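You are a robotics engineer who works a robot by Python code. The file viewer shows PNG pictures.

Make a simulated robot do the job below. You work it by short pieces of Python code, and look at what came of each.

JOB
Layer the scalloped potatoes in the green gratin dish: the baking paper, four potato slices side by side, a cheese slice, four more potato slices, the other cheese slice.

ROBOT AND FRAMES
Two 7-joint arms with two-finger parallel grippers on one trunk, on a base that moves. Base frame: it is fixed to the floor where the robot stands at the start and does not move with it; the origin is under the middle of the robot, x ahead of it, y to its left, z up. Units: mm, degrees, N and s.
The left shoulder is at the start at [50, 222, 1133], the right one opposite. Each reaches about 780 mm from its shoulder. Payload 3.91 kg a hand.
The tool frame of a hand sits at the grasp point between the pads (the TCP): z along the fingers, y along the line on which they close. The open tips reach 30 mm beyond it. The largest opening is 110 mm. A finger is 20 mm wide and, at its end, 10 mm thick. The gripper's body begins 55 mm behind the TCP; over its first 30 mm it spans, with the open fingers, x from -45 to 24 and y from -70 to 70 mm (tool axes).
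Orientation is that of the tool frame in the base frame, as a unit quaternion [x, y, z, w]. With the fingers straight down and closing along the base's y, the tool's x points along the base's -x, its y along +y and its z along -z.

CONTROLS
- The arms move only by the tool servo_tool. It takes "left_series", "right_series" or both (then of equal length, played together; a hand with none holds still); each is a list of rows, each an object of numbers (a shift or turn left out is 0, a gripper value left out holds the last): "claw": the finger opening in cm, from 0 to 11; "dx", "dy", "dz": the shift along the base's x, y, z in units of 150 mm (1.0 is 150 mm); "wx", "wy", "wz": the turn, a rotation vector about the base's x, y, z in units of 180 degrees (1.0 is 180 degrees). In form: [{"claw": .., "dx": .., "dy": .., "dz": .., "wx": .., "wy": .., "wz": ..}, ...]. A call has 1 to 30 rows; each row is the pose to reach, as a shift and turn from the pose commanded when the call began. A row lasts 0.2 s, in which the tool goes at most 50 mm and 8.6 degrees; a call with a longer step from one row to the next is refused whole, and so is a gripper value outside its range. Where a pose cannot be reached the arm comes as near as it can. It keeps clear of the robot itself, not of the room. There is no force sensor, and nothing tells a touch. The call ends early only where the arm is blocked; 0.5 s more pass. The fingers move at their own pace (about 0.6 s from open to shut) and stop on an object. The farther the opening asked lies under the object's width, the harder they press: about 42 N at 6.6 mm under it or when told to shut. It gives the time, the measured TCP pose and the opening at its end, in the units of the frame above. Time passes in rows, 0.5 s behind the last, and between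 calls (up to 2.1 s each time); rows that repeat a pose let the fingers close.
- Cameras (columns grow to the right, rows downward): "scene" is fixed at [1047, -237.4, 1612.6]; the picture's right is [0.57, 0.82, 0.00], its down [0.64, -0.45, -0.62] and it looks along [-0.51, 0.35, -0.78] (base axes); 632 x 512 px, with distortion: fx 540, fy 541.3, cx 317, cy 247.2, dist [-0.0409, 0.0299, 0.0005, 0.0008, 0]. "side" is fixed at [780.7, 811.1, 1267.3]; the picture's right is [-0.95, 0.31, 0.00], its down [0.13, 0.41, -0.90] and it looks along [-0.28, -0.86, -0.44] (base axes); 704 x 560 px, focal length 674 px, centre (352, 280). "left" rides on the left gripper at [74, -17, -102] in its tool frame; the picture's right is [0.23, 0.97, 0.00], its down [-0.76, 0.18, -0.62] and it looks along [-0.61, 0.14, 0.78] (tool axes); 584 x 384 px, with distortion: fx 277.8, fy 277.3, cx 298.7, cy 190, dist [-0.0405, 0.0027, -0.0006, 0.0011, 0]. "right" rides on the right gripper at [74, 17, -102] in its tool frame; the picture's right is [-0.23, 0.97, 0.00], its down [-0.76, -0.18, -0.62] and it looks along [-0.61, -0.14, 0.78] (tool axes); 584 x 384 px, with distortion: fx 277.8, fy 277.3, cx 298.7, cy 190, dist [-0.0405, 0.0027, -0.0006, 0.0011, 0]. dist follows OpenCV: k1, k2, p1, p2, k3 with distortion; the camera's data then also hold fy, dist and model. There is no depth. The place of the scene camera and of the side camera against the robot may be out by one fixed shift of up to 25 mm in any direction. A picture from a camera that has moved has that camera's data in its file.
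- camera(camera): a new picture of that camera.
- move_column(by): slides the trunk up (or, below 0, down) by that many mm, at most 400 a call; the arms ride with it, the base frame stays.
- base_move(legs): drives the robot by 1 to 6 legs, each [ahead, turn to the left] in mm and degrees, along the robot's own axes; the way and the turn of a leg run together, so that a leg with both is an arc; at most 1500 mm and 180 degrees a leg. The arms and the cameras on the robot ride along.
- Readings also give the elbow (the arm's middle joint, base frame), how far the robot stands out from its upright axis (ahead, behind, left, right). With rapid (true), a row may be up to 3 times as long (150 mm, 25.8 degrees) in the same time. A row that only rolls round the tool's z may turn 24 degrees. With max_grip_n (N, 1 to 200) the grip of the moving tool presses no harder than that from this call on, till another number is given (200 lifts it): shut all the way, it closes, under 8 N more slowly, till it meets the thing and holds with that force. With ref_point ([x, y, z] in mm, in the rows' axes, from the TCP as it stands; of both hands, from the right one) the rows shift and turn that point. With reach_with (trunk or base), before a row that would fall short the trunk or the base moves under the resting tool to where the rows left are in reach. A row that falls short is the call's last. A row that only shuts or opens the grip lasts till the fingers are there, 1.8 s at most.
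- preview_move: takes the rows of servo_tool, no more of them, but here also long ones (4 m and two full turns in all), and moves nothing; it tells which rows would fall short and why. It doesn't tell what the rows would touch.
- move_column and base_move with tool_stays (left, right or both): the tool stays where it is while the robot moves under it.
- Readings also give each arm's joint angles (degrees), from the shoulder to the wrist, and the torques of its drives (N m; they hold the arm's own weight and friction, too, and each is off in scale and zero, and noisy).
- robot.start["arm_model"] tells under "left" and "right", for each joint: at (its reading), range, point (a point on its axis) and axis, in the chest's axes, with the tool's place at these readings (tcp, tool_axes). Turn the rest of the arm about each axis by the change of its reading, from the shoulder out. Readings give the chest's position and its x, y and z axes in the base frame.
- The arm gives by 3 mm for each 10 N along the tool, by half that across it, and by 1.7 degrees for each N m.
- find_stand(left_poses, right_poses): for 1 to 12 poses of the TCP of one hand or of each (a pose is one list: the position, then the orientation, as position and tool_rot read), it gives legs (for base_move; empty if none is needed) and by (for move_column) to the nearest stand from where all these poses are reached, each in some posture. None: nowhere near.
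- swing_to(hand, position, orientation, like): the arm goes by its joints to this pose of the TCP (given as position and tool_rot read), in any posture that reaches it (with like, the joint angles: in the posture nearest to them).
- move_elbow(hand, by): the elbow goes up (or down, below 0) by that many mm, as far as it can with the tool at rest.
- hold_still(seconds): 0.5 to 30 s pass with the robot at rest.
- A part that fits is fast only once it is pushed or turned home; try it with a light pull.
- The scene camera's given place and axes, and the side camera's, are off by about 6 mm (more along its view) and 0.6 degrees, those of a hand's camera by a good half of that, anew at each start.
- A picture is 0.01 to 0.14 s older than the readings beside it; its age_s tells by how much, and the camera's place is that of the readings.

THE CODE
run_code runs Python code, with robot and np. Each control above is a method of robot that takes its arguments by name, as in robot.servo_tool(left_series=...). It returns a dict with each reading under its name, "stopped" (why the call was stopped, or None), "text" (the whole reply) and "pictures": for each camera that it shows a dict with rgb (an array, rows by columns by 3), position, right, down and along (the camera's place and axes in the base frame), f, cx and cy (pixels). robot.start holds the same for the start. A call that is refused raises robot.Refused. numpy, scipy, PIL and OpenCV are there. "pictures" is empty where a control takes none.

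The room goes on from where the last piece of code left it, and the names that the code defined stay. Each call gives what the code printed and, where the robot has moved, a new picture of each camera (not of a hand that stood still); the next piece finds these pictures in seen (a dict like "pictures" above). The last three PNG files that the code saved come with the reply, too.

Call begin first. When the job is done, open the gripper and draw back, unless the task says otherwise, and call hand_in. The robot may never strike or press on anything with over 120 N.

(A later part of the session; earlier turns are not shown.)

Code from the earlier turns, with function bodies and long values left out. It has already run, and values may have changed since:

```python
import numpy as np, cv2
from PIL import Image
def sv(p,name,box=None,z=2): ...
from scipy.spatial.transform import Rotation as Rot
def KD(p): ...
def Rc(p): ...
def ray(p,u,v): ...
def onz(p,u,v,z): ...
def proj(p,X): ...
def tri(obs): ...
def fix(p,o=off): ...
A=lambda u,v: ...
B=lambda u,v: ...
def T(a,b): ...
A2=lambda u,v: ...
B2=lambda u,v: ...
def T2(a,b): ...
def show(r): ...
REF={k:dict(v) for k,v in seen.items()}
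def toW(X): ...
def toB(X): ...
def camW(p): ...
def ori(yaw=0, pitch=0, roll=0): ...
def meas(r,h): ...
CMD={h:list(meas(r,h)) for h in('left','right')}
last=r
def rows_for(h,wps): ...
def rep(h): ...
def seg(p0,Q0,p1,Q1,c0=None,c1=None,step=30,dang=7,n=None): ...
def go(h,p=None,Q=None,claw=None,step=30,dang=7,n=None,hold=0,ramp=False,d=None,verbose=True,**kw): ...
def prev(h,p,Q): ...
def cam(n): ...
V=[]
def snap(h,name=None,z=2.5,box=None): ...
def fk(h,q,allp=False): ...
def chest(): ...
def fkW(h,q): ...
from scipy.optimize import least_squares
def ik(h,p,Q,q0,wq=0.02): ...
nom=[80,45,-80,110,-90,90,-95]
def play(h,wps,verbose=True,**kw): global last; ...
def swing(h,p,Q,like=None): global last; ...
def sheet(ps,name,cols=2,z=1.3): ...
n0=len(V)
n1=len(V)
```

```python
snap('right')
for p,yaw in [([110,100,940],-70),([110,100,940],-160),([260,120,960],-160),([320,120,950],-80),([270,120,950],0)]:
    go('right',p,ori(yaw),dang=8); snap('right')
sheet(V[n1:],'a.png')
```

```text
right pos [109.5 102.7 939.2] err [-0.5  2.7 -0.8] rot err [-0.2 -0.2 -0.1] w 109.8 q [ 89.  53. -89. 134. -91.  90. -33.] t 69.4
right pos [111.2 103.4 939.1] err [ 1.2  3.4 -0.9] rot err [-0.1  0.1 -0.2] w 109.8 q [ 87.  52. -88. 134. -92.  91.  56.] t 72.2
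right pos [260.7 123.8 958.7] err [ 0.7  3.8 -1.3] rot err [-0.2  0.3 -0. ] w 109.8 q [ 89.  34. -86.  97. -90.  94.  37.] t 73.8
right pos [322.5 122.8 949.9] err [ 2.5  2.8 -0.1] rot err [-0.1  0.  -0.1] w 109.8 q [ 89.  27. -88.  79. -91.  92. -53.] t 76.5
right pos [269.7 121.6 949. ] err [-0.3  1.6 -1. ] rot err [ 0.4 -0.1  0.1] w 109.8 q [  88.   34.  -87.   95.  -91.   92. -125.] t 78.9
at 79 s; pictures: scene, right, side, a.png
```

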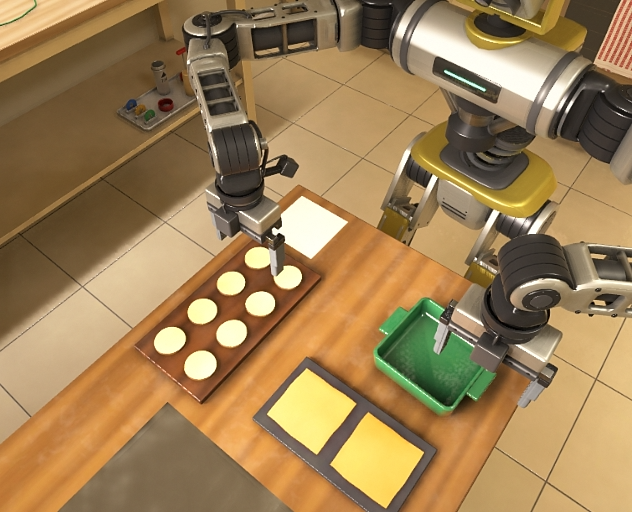

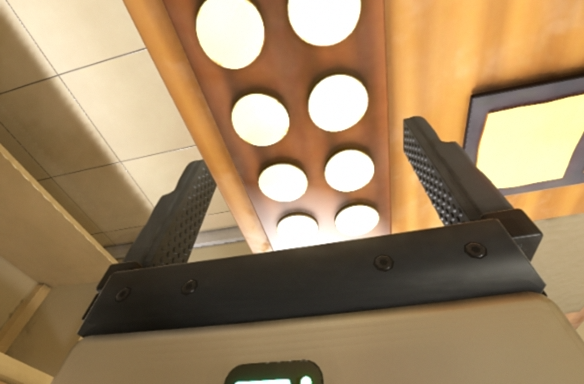

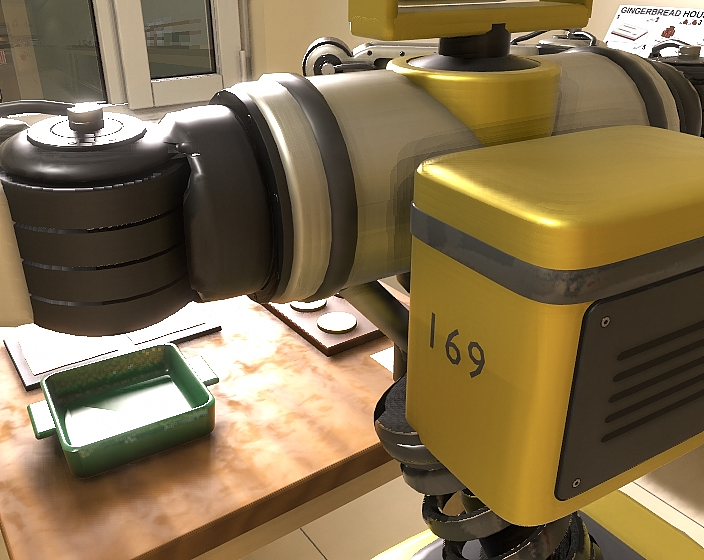

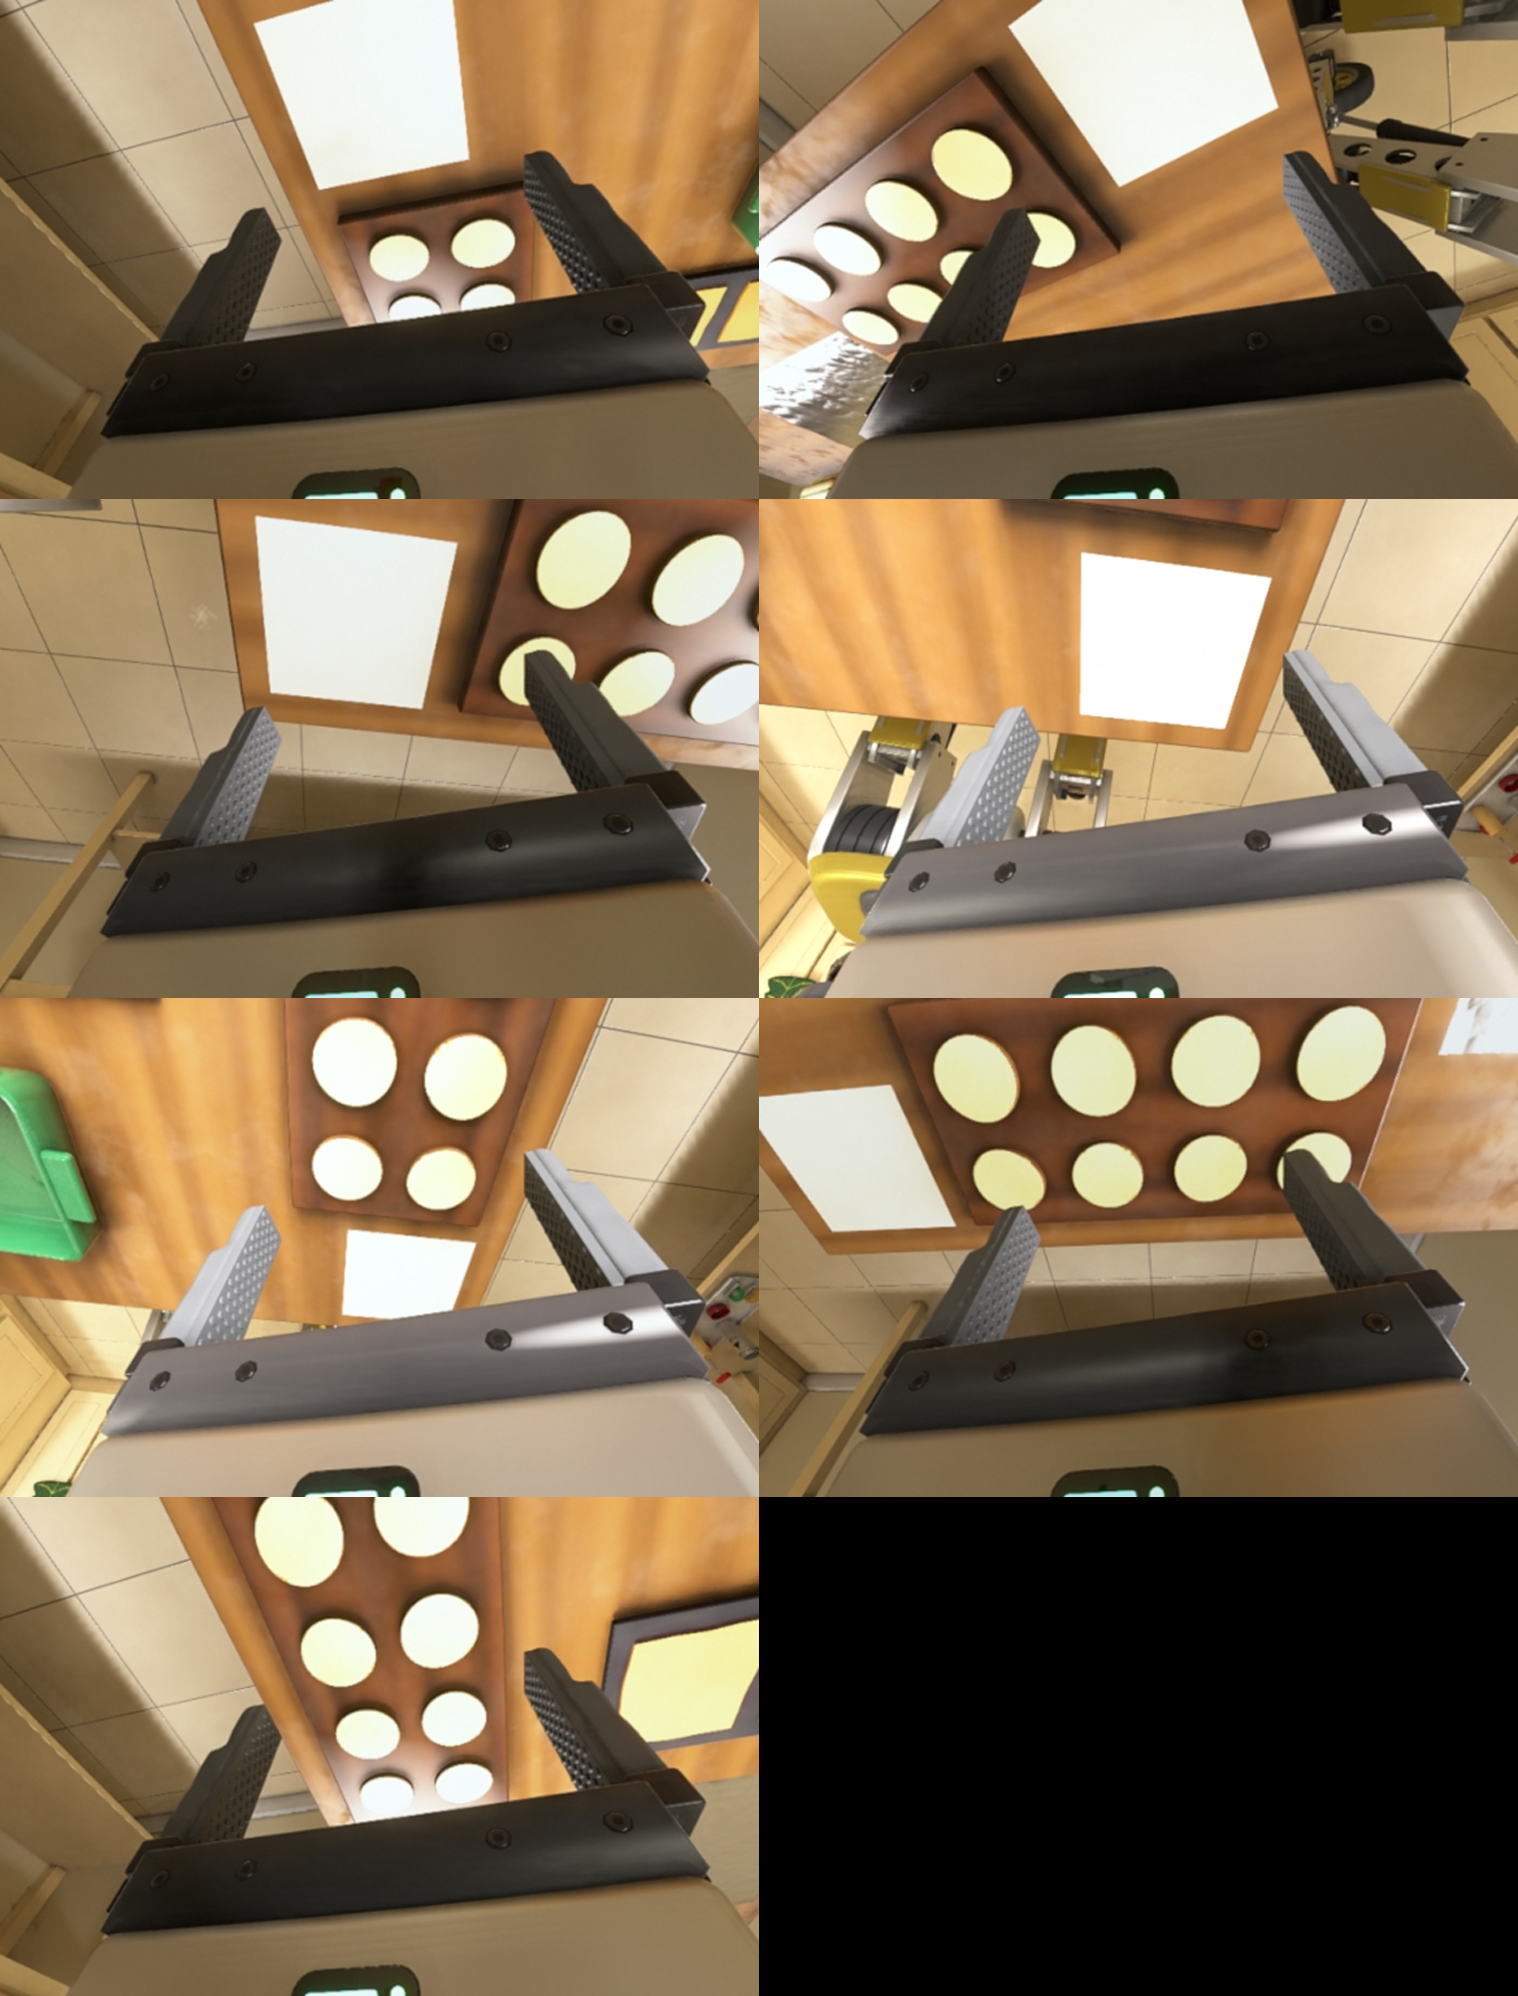

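```python
SW=camW(fix(REF['scene']));SW['hand']='scene';DW=camW(fix(REF['side']));DW['hand']='side'
Xp=np.array([[22,36,802],[23,155,802],[141,154,802],[141,35,802.]])
Xc=toW(np.array([[714,-7,813],[808,22,813],[837,-71,813],[743,-100,813],[830,29.5,813],[926,58.7,813],[952,-35,813],[860,-64,813]]))
X0=np.vstack([Xp,Xc]);print(X0)
FM={'left':[np.array([(0,384),(0,240),(50,182),(125,122),(170,97),(194,100),(194,145),(150,208),(418,250),(386,176),(403,146),(420,148),(452,182),(505,262),(584,330),(584,384)])],
    'right':[np.array([(0,384),(70,335),(105,262),(158,194),(188,158),(205,156),(220,184),(190,260),(440,224),(400,150),(400,116),(422,113),(460,140),(515,205),(546,232),(548,290),(584,340),(584,384)])]}
def vis(p,uv,m=6):
    H,Wd=p['rgb'].shape[:2]
    if not(m<uv[0]<Wd-m and m<uv[1]<H-m): return False
    if p['hand'] in FM and cv2.pointPolygonTest(FM[p['hand']][0].astype(np.int32),(float(uv[0]),float(uv[1])),True)>-3: return False
    return True
def corner(p,uv,chan):
    im=p['rgb'].astype(np.float32); g=im[...,2] if chan=='b' else im[...,1]
    Z=4;x0,y0=int(uv[0])-14,int(uv[1])-14
    g=cv2.copyMakeBorder(g,20,20,20,20,cv2.BORDER_REPLICATE)[y0+20:y0+49,x0+20:x0+49]
    h=cv2.cornerMinEigenVal(g,4,3);yy,xx=np.mgrid[:29,:29];h[(xx-14)**2+(yy-14)**2>81]=0
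    y,x=np.unravel_index(h.argmax(),h.shape)
    c=cv2.cornerSubPix(g,np.array([[[x,y]]],np.float32),(5,5),(1,1),(3,40,0.001))[0,0]
    return c+[x0,y0]
obs=[]
VV=V+[SW]
for i,p in enumerate(VV):
    for j,X in enumerate(X0):
        if (X-p['position'])@p['along']<50: continue
        uv=proj(p,X)[0]
        if vis(p,uv) and (p['hand']=='scene' or np.linalg.norm(X-p['position'])<420):
            obs.append((i,j,corner(p,uv,'b' if j<4 else 'g')))
def corr(p,d):
    q=dict(p);Rm=Rc(p);q['position']=p['position']+Rm.T@d[:3];Rn=Rot.from_rotvec(np.radians(d[3:])).as_matrix()@Rm
    q['right'],q['down'],q['along']=Rn;return q
HI={'left':0,'right':1,'scene':2}
def res(x,obs):
    X=x[18:54].reshape(12,3);dv=x[54:].reshape(-1,6)
    cs=[corr(p,x[6*HI[p['hand']]:6*HI[p['hand']]+6]+dv[i]) for i,p in enumerate(VV)]
    r=[(proj(cs[i],X[j])[0]-uv)/0.5 for i,j,uv in obs]
    return np.r_[np.concatenate(r),x[:12]/np.tile([2.5,2.5,2.5,.3,.3,.3],2),x[12:18]/[10,10,10,.6,.6,.6],(dv/[.6,.6,.6,.12,.12,.12]).ravel(),(X[:4,2]-X[:4,2].mean())/.1,(X[4:,2]-X[4:,2].mean())/.3]
x0=np.r_[np.zeros(18),X0.ravel(),np.zeros(6*len(VV))]
so=least_squares(res,x0,args=(obs,),loss='soft_l1',max_nfev=30)
e=np.linalg.norm(so.fun[:2*len(obs)].reshape(-1,2),axis=1)*.5;print(e.round(1))
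obs2=[o for o,k in zip(obs,e) if k<1.5]
so=least_squares(res,so.x,args=(obs2,),max_nfev=30)
with np.printoptions(precision=2): print(so.x[:18].reshape(3,6));print(so.x[18:54].reshape(12,3))
print(len(obs),len(obs2),np.sqrt(np.mean(so.fun[:2*len(obs2)]**2))*.5)
```

```text
[[ 22.   36.  802. ]
 [ 23.  155.  802. ]
 [141.  154.  802. ]
 [141.   35.  802. ]
 [328.3 291.6 813. ]
 [327.7 389.9 813. ]
 [425.1 390.8 813. ]
 [425.7 292.4 813. ]
 [326.9 413.2 813. ]
 [326.7 513.5 813. ]
 [423.9 511.3 813. ]
 [425.  414.9 813. ]]
[16.5  0.8  3.   0.1  0.4  0.   0.2  0.2  0.1  0.3  0.2  0.1  0.4  0.3
  0.1  0.3 10.4  0.2  0.3  0.1  0.4  0.3  0.4  0.1  0.4  0.2  0.2  0.1
  0.1  0.2  0.3  0.2  0.2  0.4  0.2 15.1  0.2  0.3  0.   0.5  0.1  0.3
  0.4  0.2  0.2  0.4  1.1  1.3  0.2  0.3  1.2  0.2  1.2  7.9  1.3  0.
  1.7 13.5  2.1  0.5  0.8  0.2  6.   6.7  0.3  0.1  0.4  0.5  0.3  0.8
  0.5  0.2  0.4  0.5  0.4  0.1  0.5]
[[ 0.45  1.49  3.14  0.16 -0.14 -0.1 ]
 [-1.67 -2.98 -4.41  0.01  0.07  0.15]
 [-4.43  4.2  -2.32 -0.13 -0.18 -0.31]]
[[ 23.66  29.64 796.99]
 [ 23.82 149.83 796.98]
 [144.13 149.04 796.99]
 [143.58  29.03 797.  ]
 [329.91 287.81 808.75]
 [329.26 387.54 808.77]
 [429.61 387.08 808.8 ]
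 [428.48 287.85 808.76]
 [329.17 409.58 808.73]
 [329.26 510.41 808.81]
 [428.59 508.78 808.85]
 [428.74 410.74 808.73]]
77 67 0.13937873059609981
at 79 s; pictures: none, as the robot has not moved
```

```python
tips={'left':[((10,-55,30),(476,260)),((-10,-55,30),(476,347)),((10,55,30),(1011,374)),((-10,55,30),(974,441))],
      'right':[((10,-55,30),(508,400)),((-10,-55,30),(541,462)),((10,55,30),(1008,298)),((-10,55,30),(1008,377))]}
NOM={}
for h in('left','right'):
    ps=[p for p in V if p['hand']==h]
    pos=np.array([p['Q'].inv().apply(p['position']-p['tcp']) for p in ps]);print(h,pos)
    q=dict(ps[0]);q['position']=np.median(pos,0)
    for k in('right','down','along'): q[k]=np.median([p['Q'].inv().apply(p[k]) for p in ps],0)
    NOM[h]=q
    d=so.x[6*HI[h]:6*HI[h]+6]
    for X,uv in tips[h]: print(proj(q,X)[0],proj(corr(q,d),X)[0],(np.array(uv)+.5)/2.5-.5)
```

```text
left [[  75.6  -16.5 -101.5]
 [  74.9  -17.8 -101.6]
 [  74.9  -17.6 -102. ]
 [  74.8  -15.7 -102.1]
 [  74.8  -16.9 -103.8]
 [  75.9  -16.6 -102.2]
 [  72.7  -17.2 -102.9]
 [  74.5  -18.1 -101.8]]
[195.4 110.6] [191.1 105. ] [190.1 103.7]
[195.2 145. ] [191.2 140.6] [190.1 138.5]
[399.2 153.7] [399.7 149.3] [404.1 149.3]
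[384.4 181.9] [384.5 178.2] [389.3 176.1]
right [[  73.8   17.3  -99.8]
 [  73.4   17.6 -100.8]
 [  73.    17.  -100.1]
 [  72.3   16.6 -100.6]
 [  74.2   18.6 -101.6]
 [  74.2   17.3 -101.6]
 [  73.9   16.6  -99.3]
 [  73.6   16.6 -102.2]]
[196.8 153.2] [203.  159.2] [202.9 159.7]
[211.8 181.6] [217.2 186.5] [216.1 184.5]
[403.2 109.3] [403.8 117.8] [402.9 118.9]
[403.2 144.2] [403.7 151.1] [402.9 150.5]
at 79 s; pictures: none, as the robot has not moved
```

```python
for h,sg in(('left',-1),('right',1)): NOM[h]['position']=np.array([74,17.*sg,-102])
def res2(x,obs):
    r=[res(x[:-3],obs)]
    for h in('left','right'):
        c=corr(NOM[h],x[6*HI[h]:6*HI[h]+6])
        for X,uv in tips[h]:
            X=np.array(X,float)+np.sign(X)*x[-3:]
            r.append((proj(c,X)[0]-((np.array(uv)+.5)/2.5-.5))/0.7)
    return np.r_[np.concatenate(r),x[-3:]/0.5]
so2=least_squares(res2,np.r_[so.x,0,0,0],args=(obs2,),max_nfev=30)
with np.printoptions(precision=2): print(so2.x[:18].reshape(3,6));print(so2.x[18:54].reshape(12,3));print(so2.x[-3:],so2.fun[-19:-3]*.7)
CAL={h:so2.x[6*i:6*i+6] for h,i in HI.items()}
def CC(p): return corr(p,CAL[p['hand']]) if p['hand'] in CAL else p
def ortho(p,z,x0,x1,y0,y1,s=4):
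    # picture with +X up, +Y left
    xs=x1-(np.arange(int((x1-x0)*s))+.5)/s; ys=y1-(np.arange(int((y1-y0)*s))+.5)/s
    Xg,Yg=np.meshgrid(xs,ys,indexing='ij');Pw=np.c_[Xg.ravel(),Yg.ravel(),np.full(Xg.size,z)]
    c=(Pw-p['position'])@Rc(p).T;K,Dd=KD(p);n=c[:,:2]/c[:,2:];r2=(n**2).sum(1)
    k=1+Dd[0]*r2+Dd[1]*r2**2
    u=(n[:,0]*k+2*Dd[2]*n[:,0]*n[:,1]+Dd[3]*(r2+2*n[:,0]**2))*K[0,0]+K[0,2];v=(n[:,1]*k+Dd[2]*(r2+2*n[:,1]**2)+2*Dd[3]*n[:,0]*n[:,1])*K[1,1]+K[1,2]
    u[c[:,2]<1]=-100
    return cv2.remap(p['rgb'],u.reshape(Xg.shape).astype(np.float32),v.reshape(Xg.shape).astype(np.float32),cv2.INTER_CUBIC)
def grid(im,x0,x1,y0,y1,s=4,st=20):
    im=im.copy();ov=im.copy()
    for x in range(int(np.ceil(x0/st))*st,int(x1)+1,st):
        r_=int(round((x1-x)*s));cv2.line(ov,(0,r_),(im.shape[1],r_),(0,0,255),1);cv2.putText(im,str(x),(2,r_-2),0,.45,(0,255,255),1);cv2.putText(ov,str(x),(2,r_-2),0,.45,(0,255,255),1)
    for y in range(int(np.ceil(y0/st))*st,int(y1)+1,st):
        c_=int(round((y1-y)*s));cv2.line(ov,(c_,0),(c_,im.shape[0]),(0,0,255),1);cv2.putText(im,str(y),(c_+2,12),0,.45,(0,255,255),1);cv2.putText(ov,str(y),(c_+2,12),0,.45,(0,255,255),1)
    return cv2.addWeighted(im,.6,ov,.4,0)
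def og(p,z,b,s=4,st=20): return grid(ortho(CC(p),z,*b,s),*b,s,st)
b=(90,290,340,550)
Image.fromarray(np.vstack([np.hstack([og(V[2],843,b,3.5),og(V[3],843,b,3.5)]),np.hstack([og(V[4],843,b,3.5),og(SW,843,b,3.5)])])).save('a.png')
```

```text
[[-0.64  1.37  4.67  0.09 -0.23 -0.21]
 [-0.49 -3.29 -5.04  0.07  0.25  0.3 ]
 [-4.4   7.99 -0.68 -0.32 -0.18 -0.33]]
[[ 23.41  29.4  796.67]
 [ 23.47 149.87 796.66]
 [144.09 149.28 796.67]
 [143.73  28.92 796.67]
 [330.04 288.03 808.05]
 [329.49 387.39 808.08]
 [429.45 386.89 808.07]
 [428.22 288.04 808.02]
 [329.41 409.35 808.03]
 [329.61 509.93 808.11]
 [428.59 508.2  808.15]
 [428.65 410.49 808.01]]
[-0.53  0.62 -0.05] [-0.05  0.23  0.16 -0.23 -0.64 -0.28 -0.64  0.75 -0.04 -0.13  0.05  0.61
  0.17 -0.11  0.17 -0.48]
at 79 s; pictures: a.png
```

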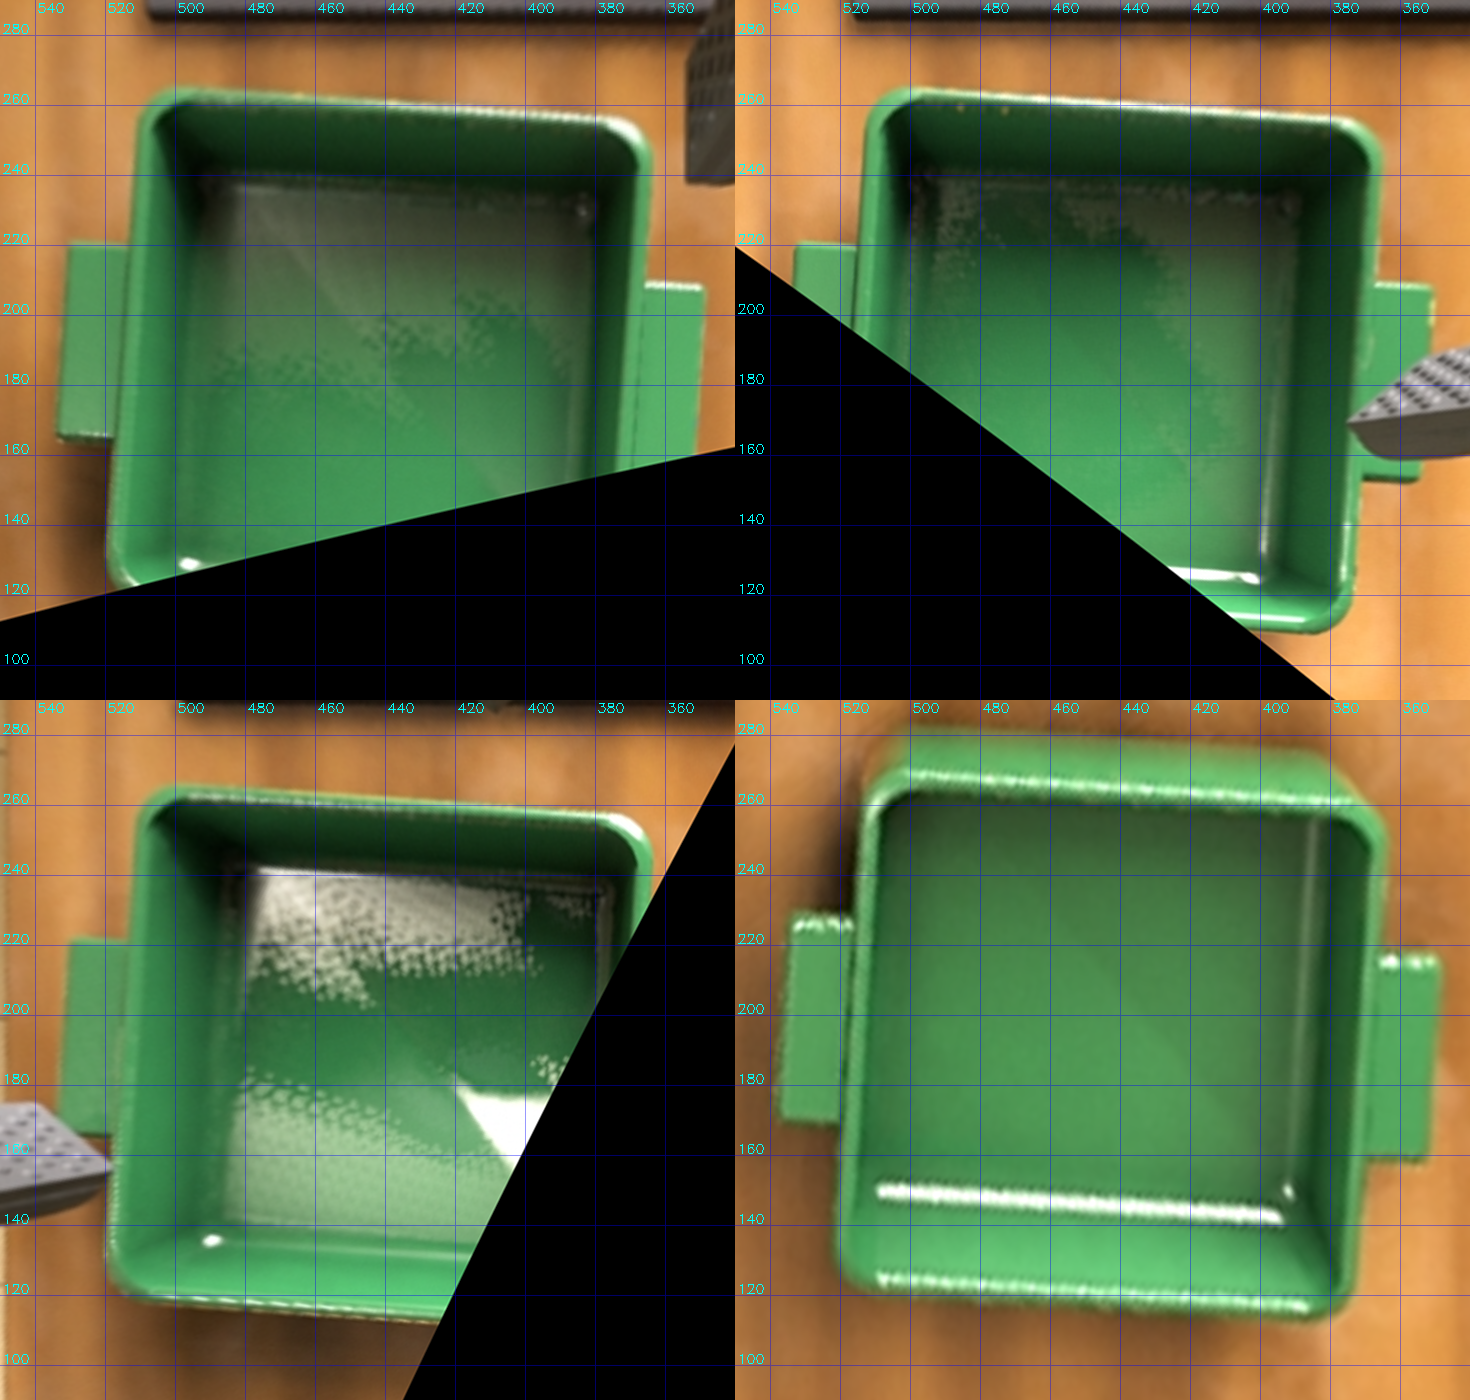

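```python
Image.fromarray(np.vstack([np.hstack([og(V[2],837,b,3.5),og(V[3],837,b,3.5)]),np.hstack([og(V[4],837,b,3.5),og(SW,837,b,3.5)])])).save('a.png')
Image.fromarray(np.vstack([np.hstack([og(V[2],802,b,3.5),og(V[3],802,b,3.5)]),np.hstack([og(V[4],802,b,3.5),og(SW,802,b,3.5)])])).save('b.png')
bb=(160,490,20,210)
Image.fromarray(np.hstack([og(V[k],817,bb,2.6) for k in(-1,-2,-3)])).save('c.png')
```

```text
at 79 s; pictures: a.png, b.png, c.png
```

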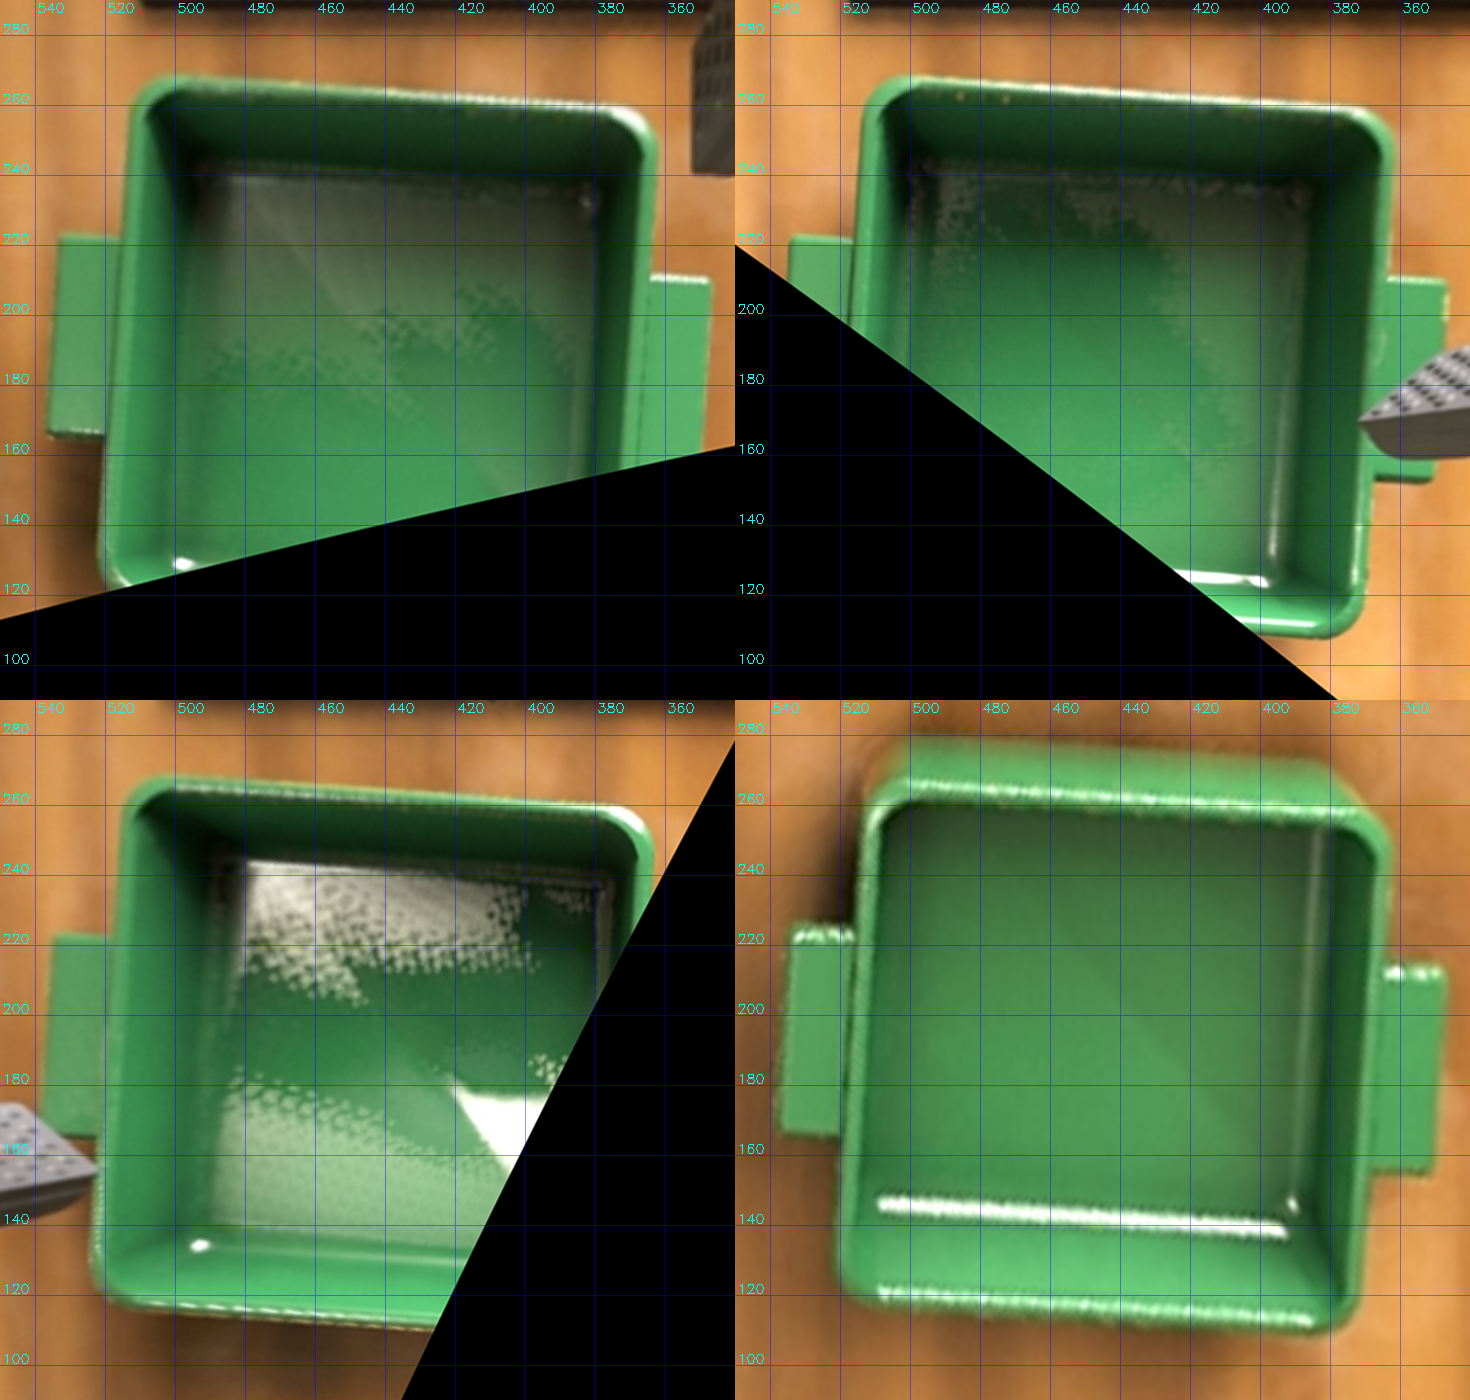

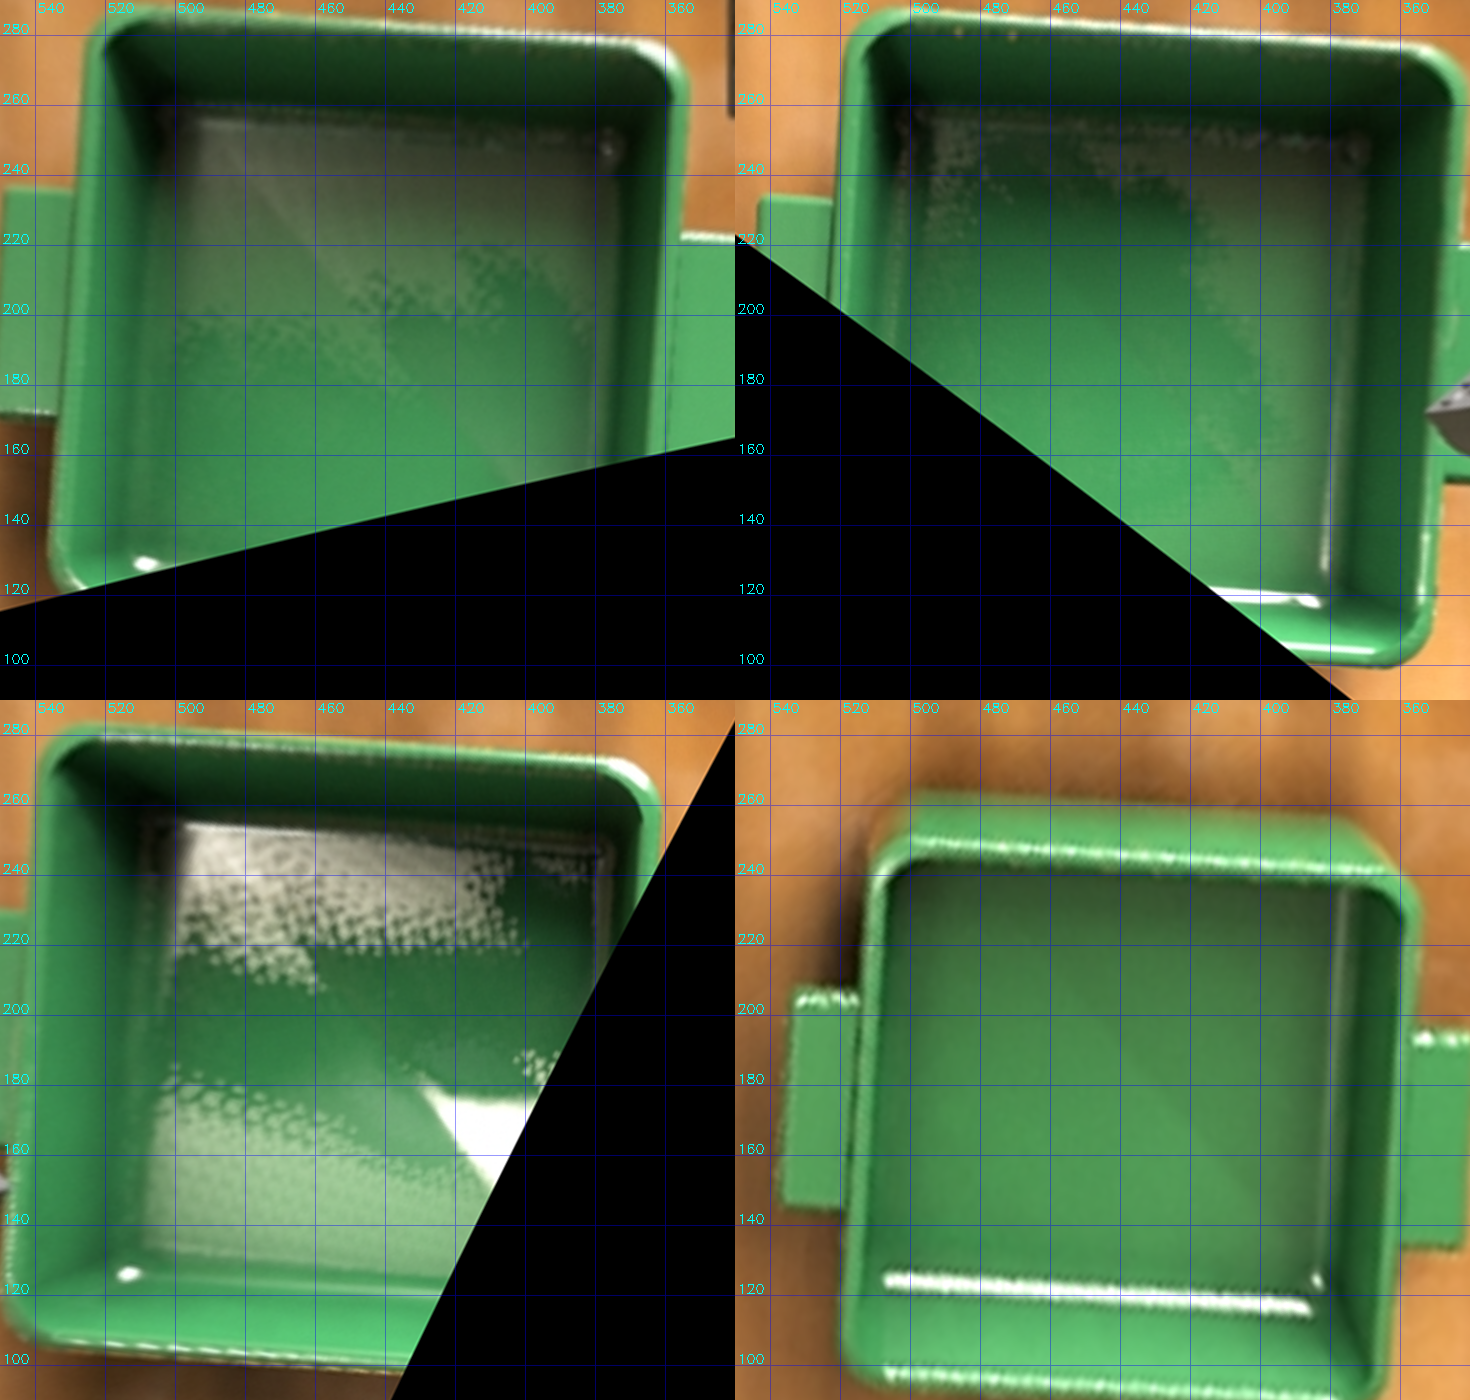

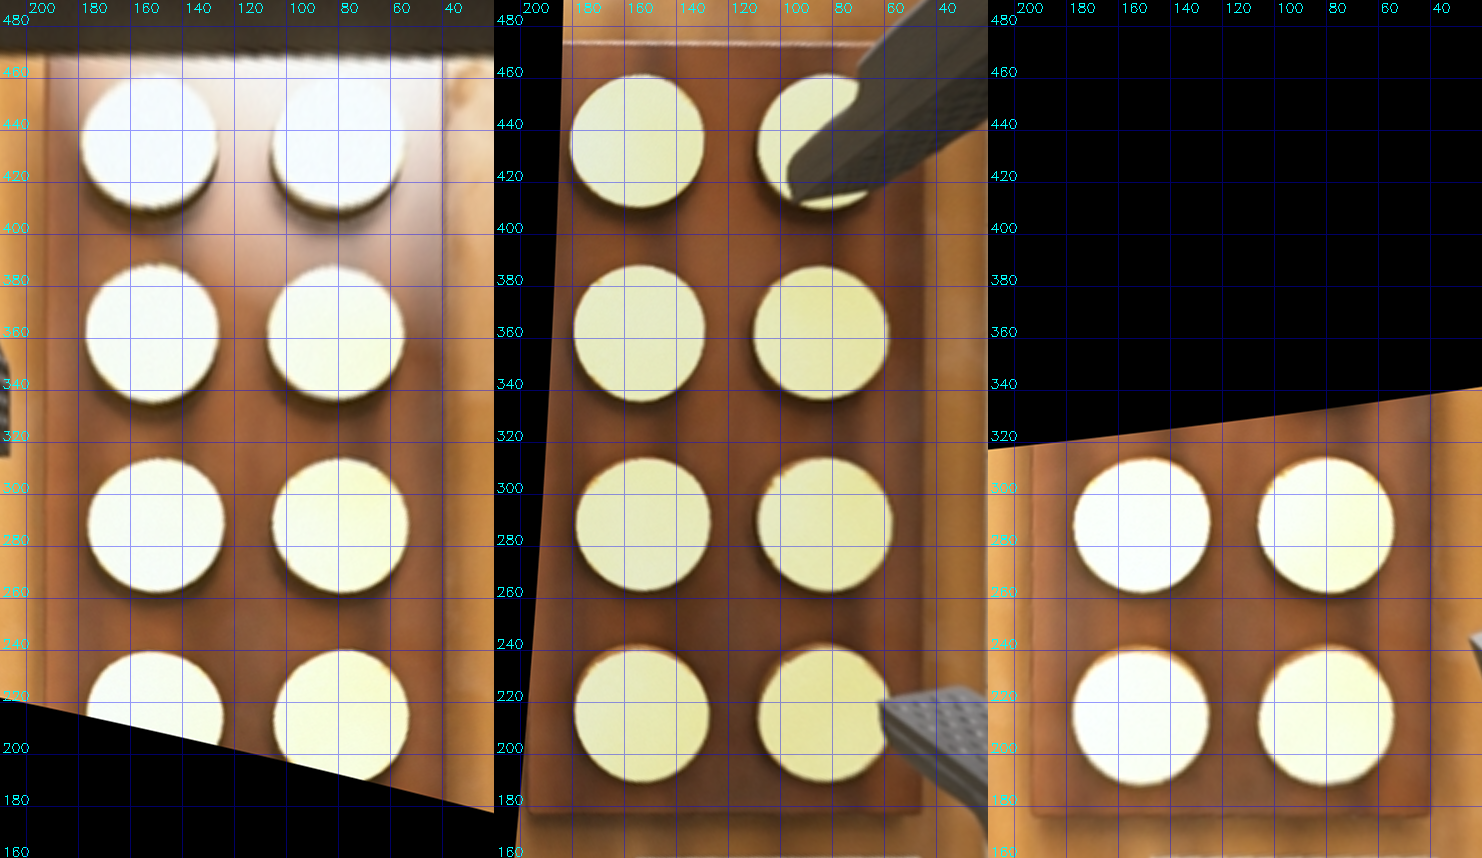

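```python
def resync(hs=('left','right'),n=4):
    global last
    acc={h:[] for h in hs}
    for i in range(n):
        last=robot.hold_still(seconds=0.5)
        for h in hs: acc[h].append(meas(last,h))
    for h in hs:
        print(h,np.array([a[0] for a in acc[h]]).T)
        CMD[h]=[np.mean([a[0] for a in acc[h]],0),Rot.concatenate([a[1] for a in acc[h]]).mean()]
last=robot.base_move(legs=[[0,10]]);show(last)
resync()
x,y,h=last['robot x, y, heading'];print(toW([x,y,0]),h+73.2)
for p in ([187,443,832],[215,472,835],[436,152,842],[84,90,827]):
    print(p,ik('right',np.array(p,float),ori(0),nom))
for p in ([379,338,836],[379,460,836]):
    print(p,ik('left',np.array(p,float),ori(0),nom))
```

```text
{'stopped': None, 'clock': 80.0, 'left_position': [970.3, 189.0, 1000.2], 'left_tool_rot': [0.525, 0.851, 0.001, -0.001], 'left_width': 110.0, 'right_position': [617.9, -0.0, 950.0], 'right_tool_rot': [0.526, 0.851, 0.002, 0.002], 'right_width': 109.8, 'robot x, y, heading': [569.6, 483.1, -68.4], 'stands out': [512.0, 293.0, 533.0, 435.0], 'chest position': [568.8, 481.2, 1137.2]}
left [[ 214.6  214.6  214.6  214.6]
 [ 594.1  594.   594.   594. ]
 [1000.  1000.1 1000.1 1000.1]]
right [[293.7 293.7 293.7 293.2]
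 [202.2 202.2 202.2 203.2]
 [950.1 950.1 950.1 950.5]]
[-182.6  295.1    0. ] 4.799999999999997
[187, 443, 832] (array([  74.,   -7.,  -94.,   76., -105.,   85.,  -91.]), 0.0, array([ 162.,  157., 1054.]))
[215, 472, 835] (array([  75.,  -14.,  -93.,   61., -103.,   84.,  -99.]), 0.0, array([ 151.,  193., 1062.]))
[436, 152, 842] (array([  78.,   17.,  -87.,   40.,  -97.,   81., -152.]), 0.0, array([ 176.,   34., 1079.]))
[84, 90, 827] (array([  64.,   69.,  -96.,  141., -120.,   79., -100.]), 0.0, array([  20., -184., 1081.]))
[379, 338, 836] (array([  78.,   -6.,  -89.,   36.,  -99.,   81., -143.]), 0.0, array([ 141.,  494., 1074.]))
[379, 460, 836] (array([  77.,   15.,  -89.,   52.,  -99.,   81., -147.]), 0.0, array([ 131.,  599., 1074.]))
at 82 s; pictures: scene, right, left, side
```

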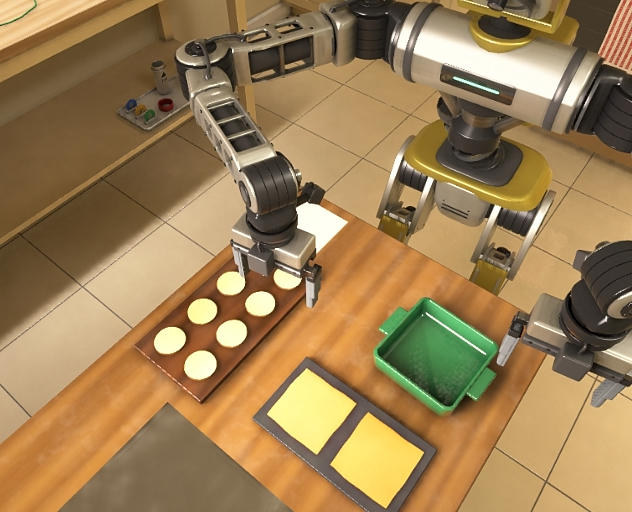

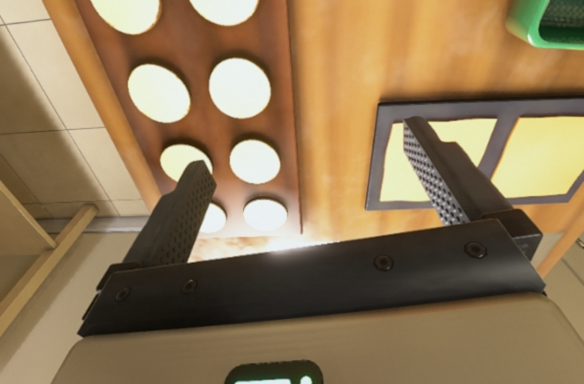

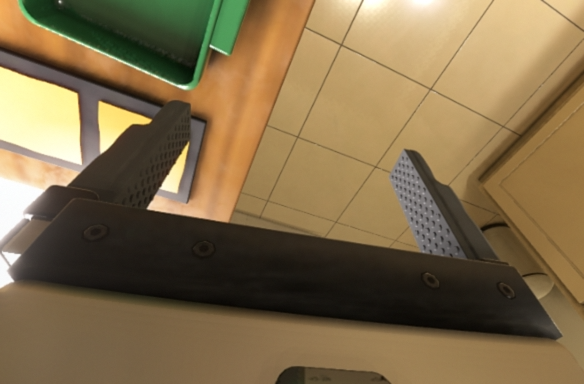

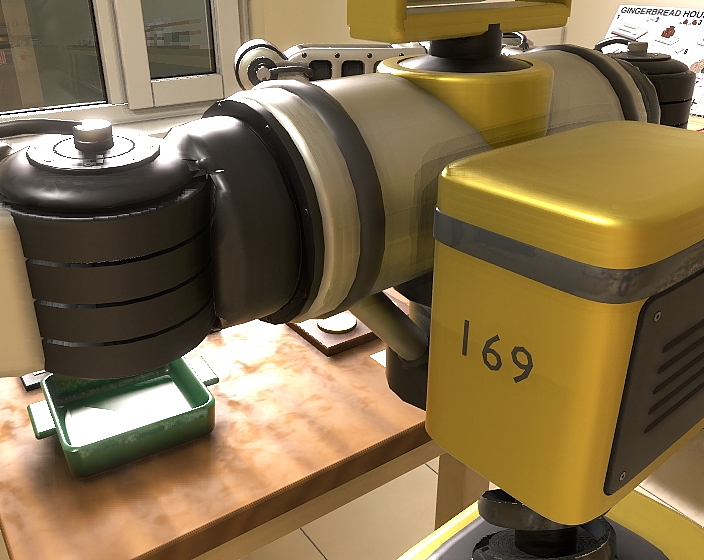

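```python
last=robot.move_column(by=70);print(last['stopped']);resync(n=2)
go('right',[110,90,920],ori(0),claw=50)
snap('right')
go('right',[84,89.5,860],ori(0),step=20)
go('right',[84,89.5,839],ori(0),step=8)
def jac(h,q):
    J=np.zeros((6,7));p0,Q0,_=fkW(h,q)
    for i in range(7):
        d=np.array(q,float);d[i]+=.01;p,Q,_=fkW(h,d)
        J[:3,i]=(p-p0)/1000/np.radians(.01);J[3:,i]=(Q*Q0.inv()).as_rotvec()/np.radians(.01)
    return J
print(jac('right',last['right_joint angles']).round(2)*10)
print(prev('left',[150,290,900],ori(-90,10)))
Image.fromarray(og(V[-1],796.7,(10,160,15,165),5)).save('a.png')
```

```text
None
left [[ 214.   214. ]
 [ 595.9  595.9]
 [1071.  1071.1]]
right [[ 293.3  293.3]
 [ 203.4  203.3]
 [1020.2 1020.3]]
right pos [111.2  88.1 921.3] err [ 1.2 -1.9  1.3] rot err [-0.2 -0.1 -0.1] w 49.9 q [  72.   69.  -96.  139. -112.   80. -103.] t 86.6
right pos [ 83.6  87.6 858.7] err [-0.4 -1.9 -1.3] rot err [-0.3  0.  -0.1] w 49.9 q [  62.   67. -102.  137. -126.   74.  -99.] t 87.8
right pos [ 84.2  87.9 838.3] err [ 0.2 -1.6 -0.7] rot err [-0.3  0.  -0.1] w 49.9 q [  61.   65. -105.  134. -129.   71.  -98.] t 88.8
[[  3.7   0.2   3.3  -2.4  -1.8  -0.3  -0. ]
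 [  0.3  -3.5   1.2   2.3   0.3  -1.9  -0. ]
 [  2.    0.    1.8   1.6   0.    0.    0. ]
 [  0.8  -4.8   4.4   6.6   1.3  -9.9  -0. ]
 [-10.   -0.4  -8.7   1.7   9.3   1.4  -0.1]
 [ -0.   -8.8  -2.    7.3  -3.3   0.  -10. ]]
left hand would fall short: row 1 (row 1: joint 7 at its end (1 is at the shoulder); short by 18.0 mm and 5.0 degrees; another posture of the arm reaches the last pose; with reach_with the robot looks for a place from which the rows are in reach)
at 89 s; pictures: scene, right, left, side, a.png
```

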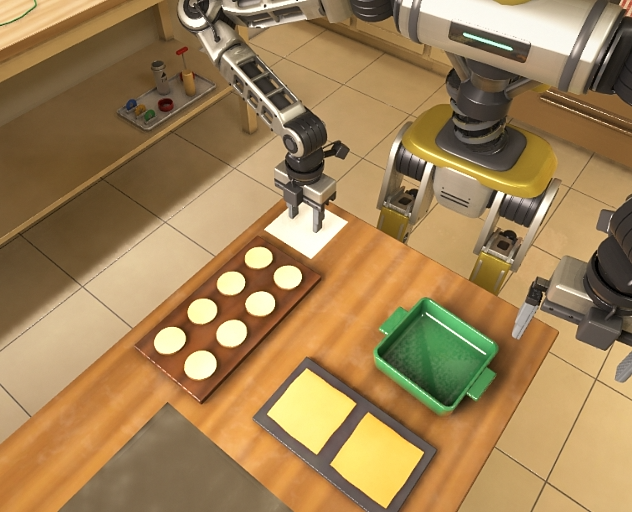

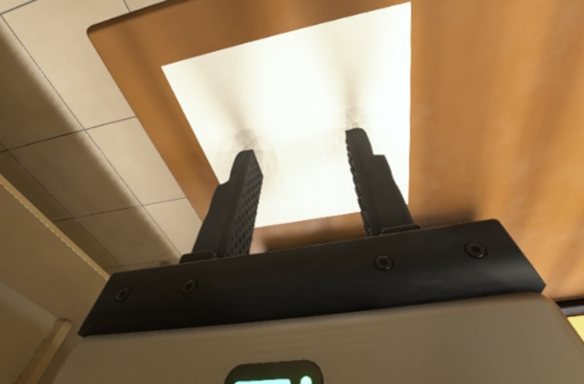

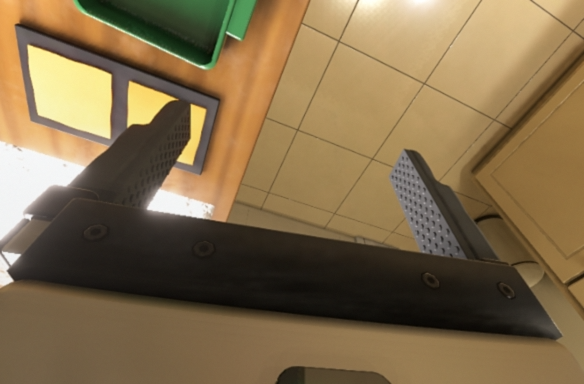

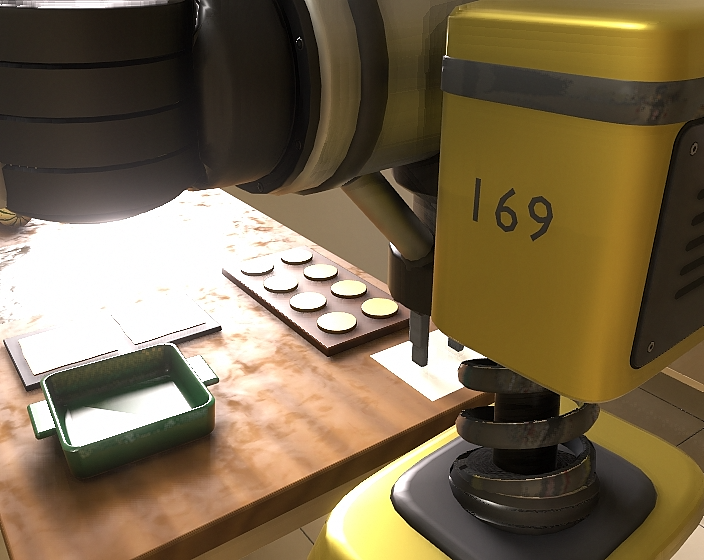

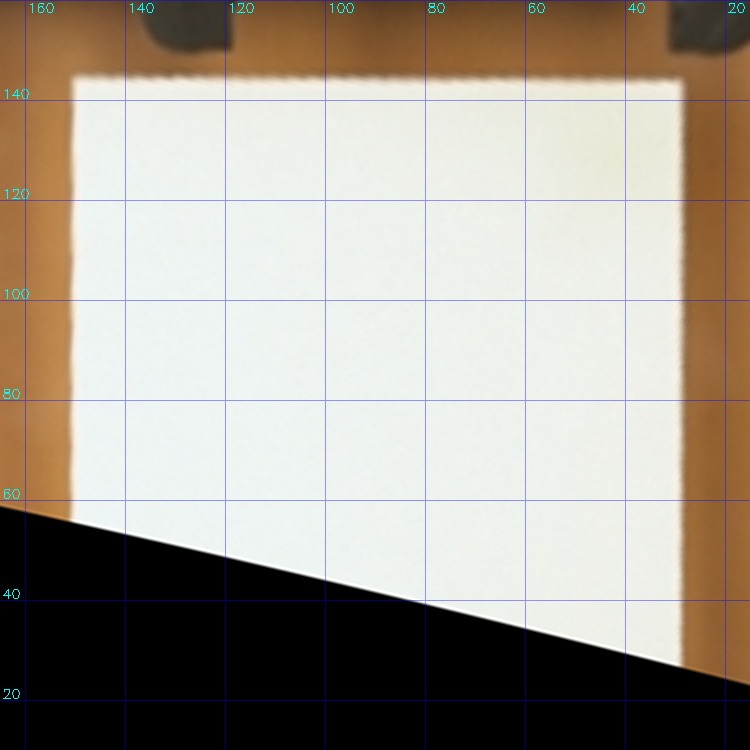

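```python
def force(h,t0,t=None):
    t=np.array(last[h+'_joint torques'] if t is None else t);J=jac(h,last[h+'_joint angles'])[:3]
    return -np.linalg.lstsq(J.T,t-t0,rcond=None)[0]   # force on the tool
def probe(h,zs,fmax=6):
    go(h,[*CMD[h][0][:2],zs[0]],step=4,verbose=False);t0=np.array(last[h+'_joint torques'])
    for z in zs[1:]:
        go(h,[*CMD[h][0][:2],z],verbose=False);F=force(h,t0)
        print(round(float(z),1),meas(last,h)[0],'F',F,np.array(last[h+'_joint torques']),last[h+'_width'])
        if F[2]>fmax: break
    return t0
go('right',d=[0,1.5,0],verbose=False)
t0=probe('right',np.arange(835,823,-1.0),5)
```

```text
834.0 [ 83.5  88.7 833.2] F [-0.  -1.3  2.1] [ 7.3  2.9  3.8  2.9 -0.1  0.1  0. ] 49.9
833.0 [ 83.7  89.7 832.3] F [ 0.1 -1.4  2.1] [ 7.3  2.9  3.7  3.  -0.1  0.1  0.1] 49.9
832.0 [ 83.2  89.9 831.8] F [ 0.3 -0.8  1.1] [ 7.6  3.   3.5  3.  -0.1  0.1  0.1] 49.9
831.0 [ 83.4  89.7 831.6] F [0.8 0.  3.3] [ 6.4  3.6  3.4  2.6 -0.1  0.   0. ] 49.6
830.0 [ 83.5  89.9 831.5] F [ 0.8 -0.5  6.7] [ 5.5  3.5  3.1  2.2 -0.2 -0.1 -0. ] 49.6
at 92 s; pictures: scene, right, side
```

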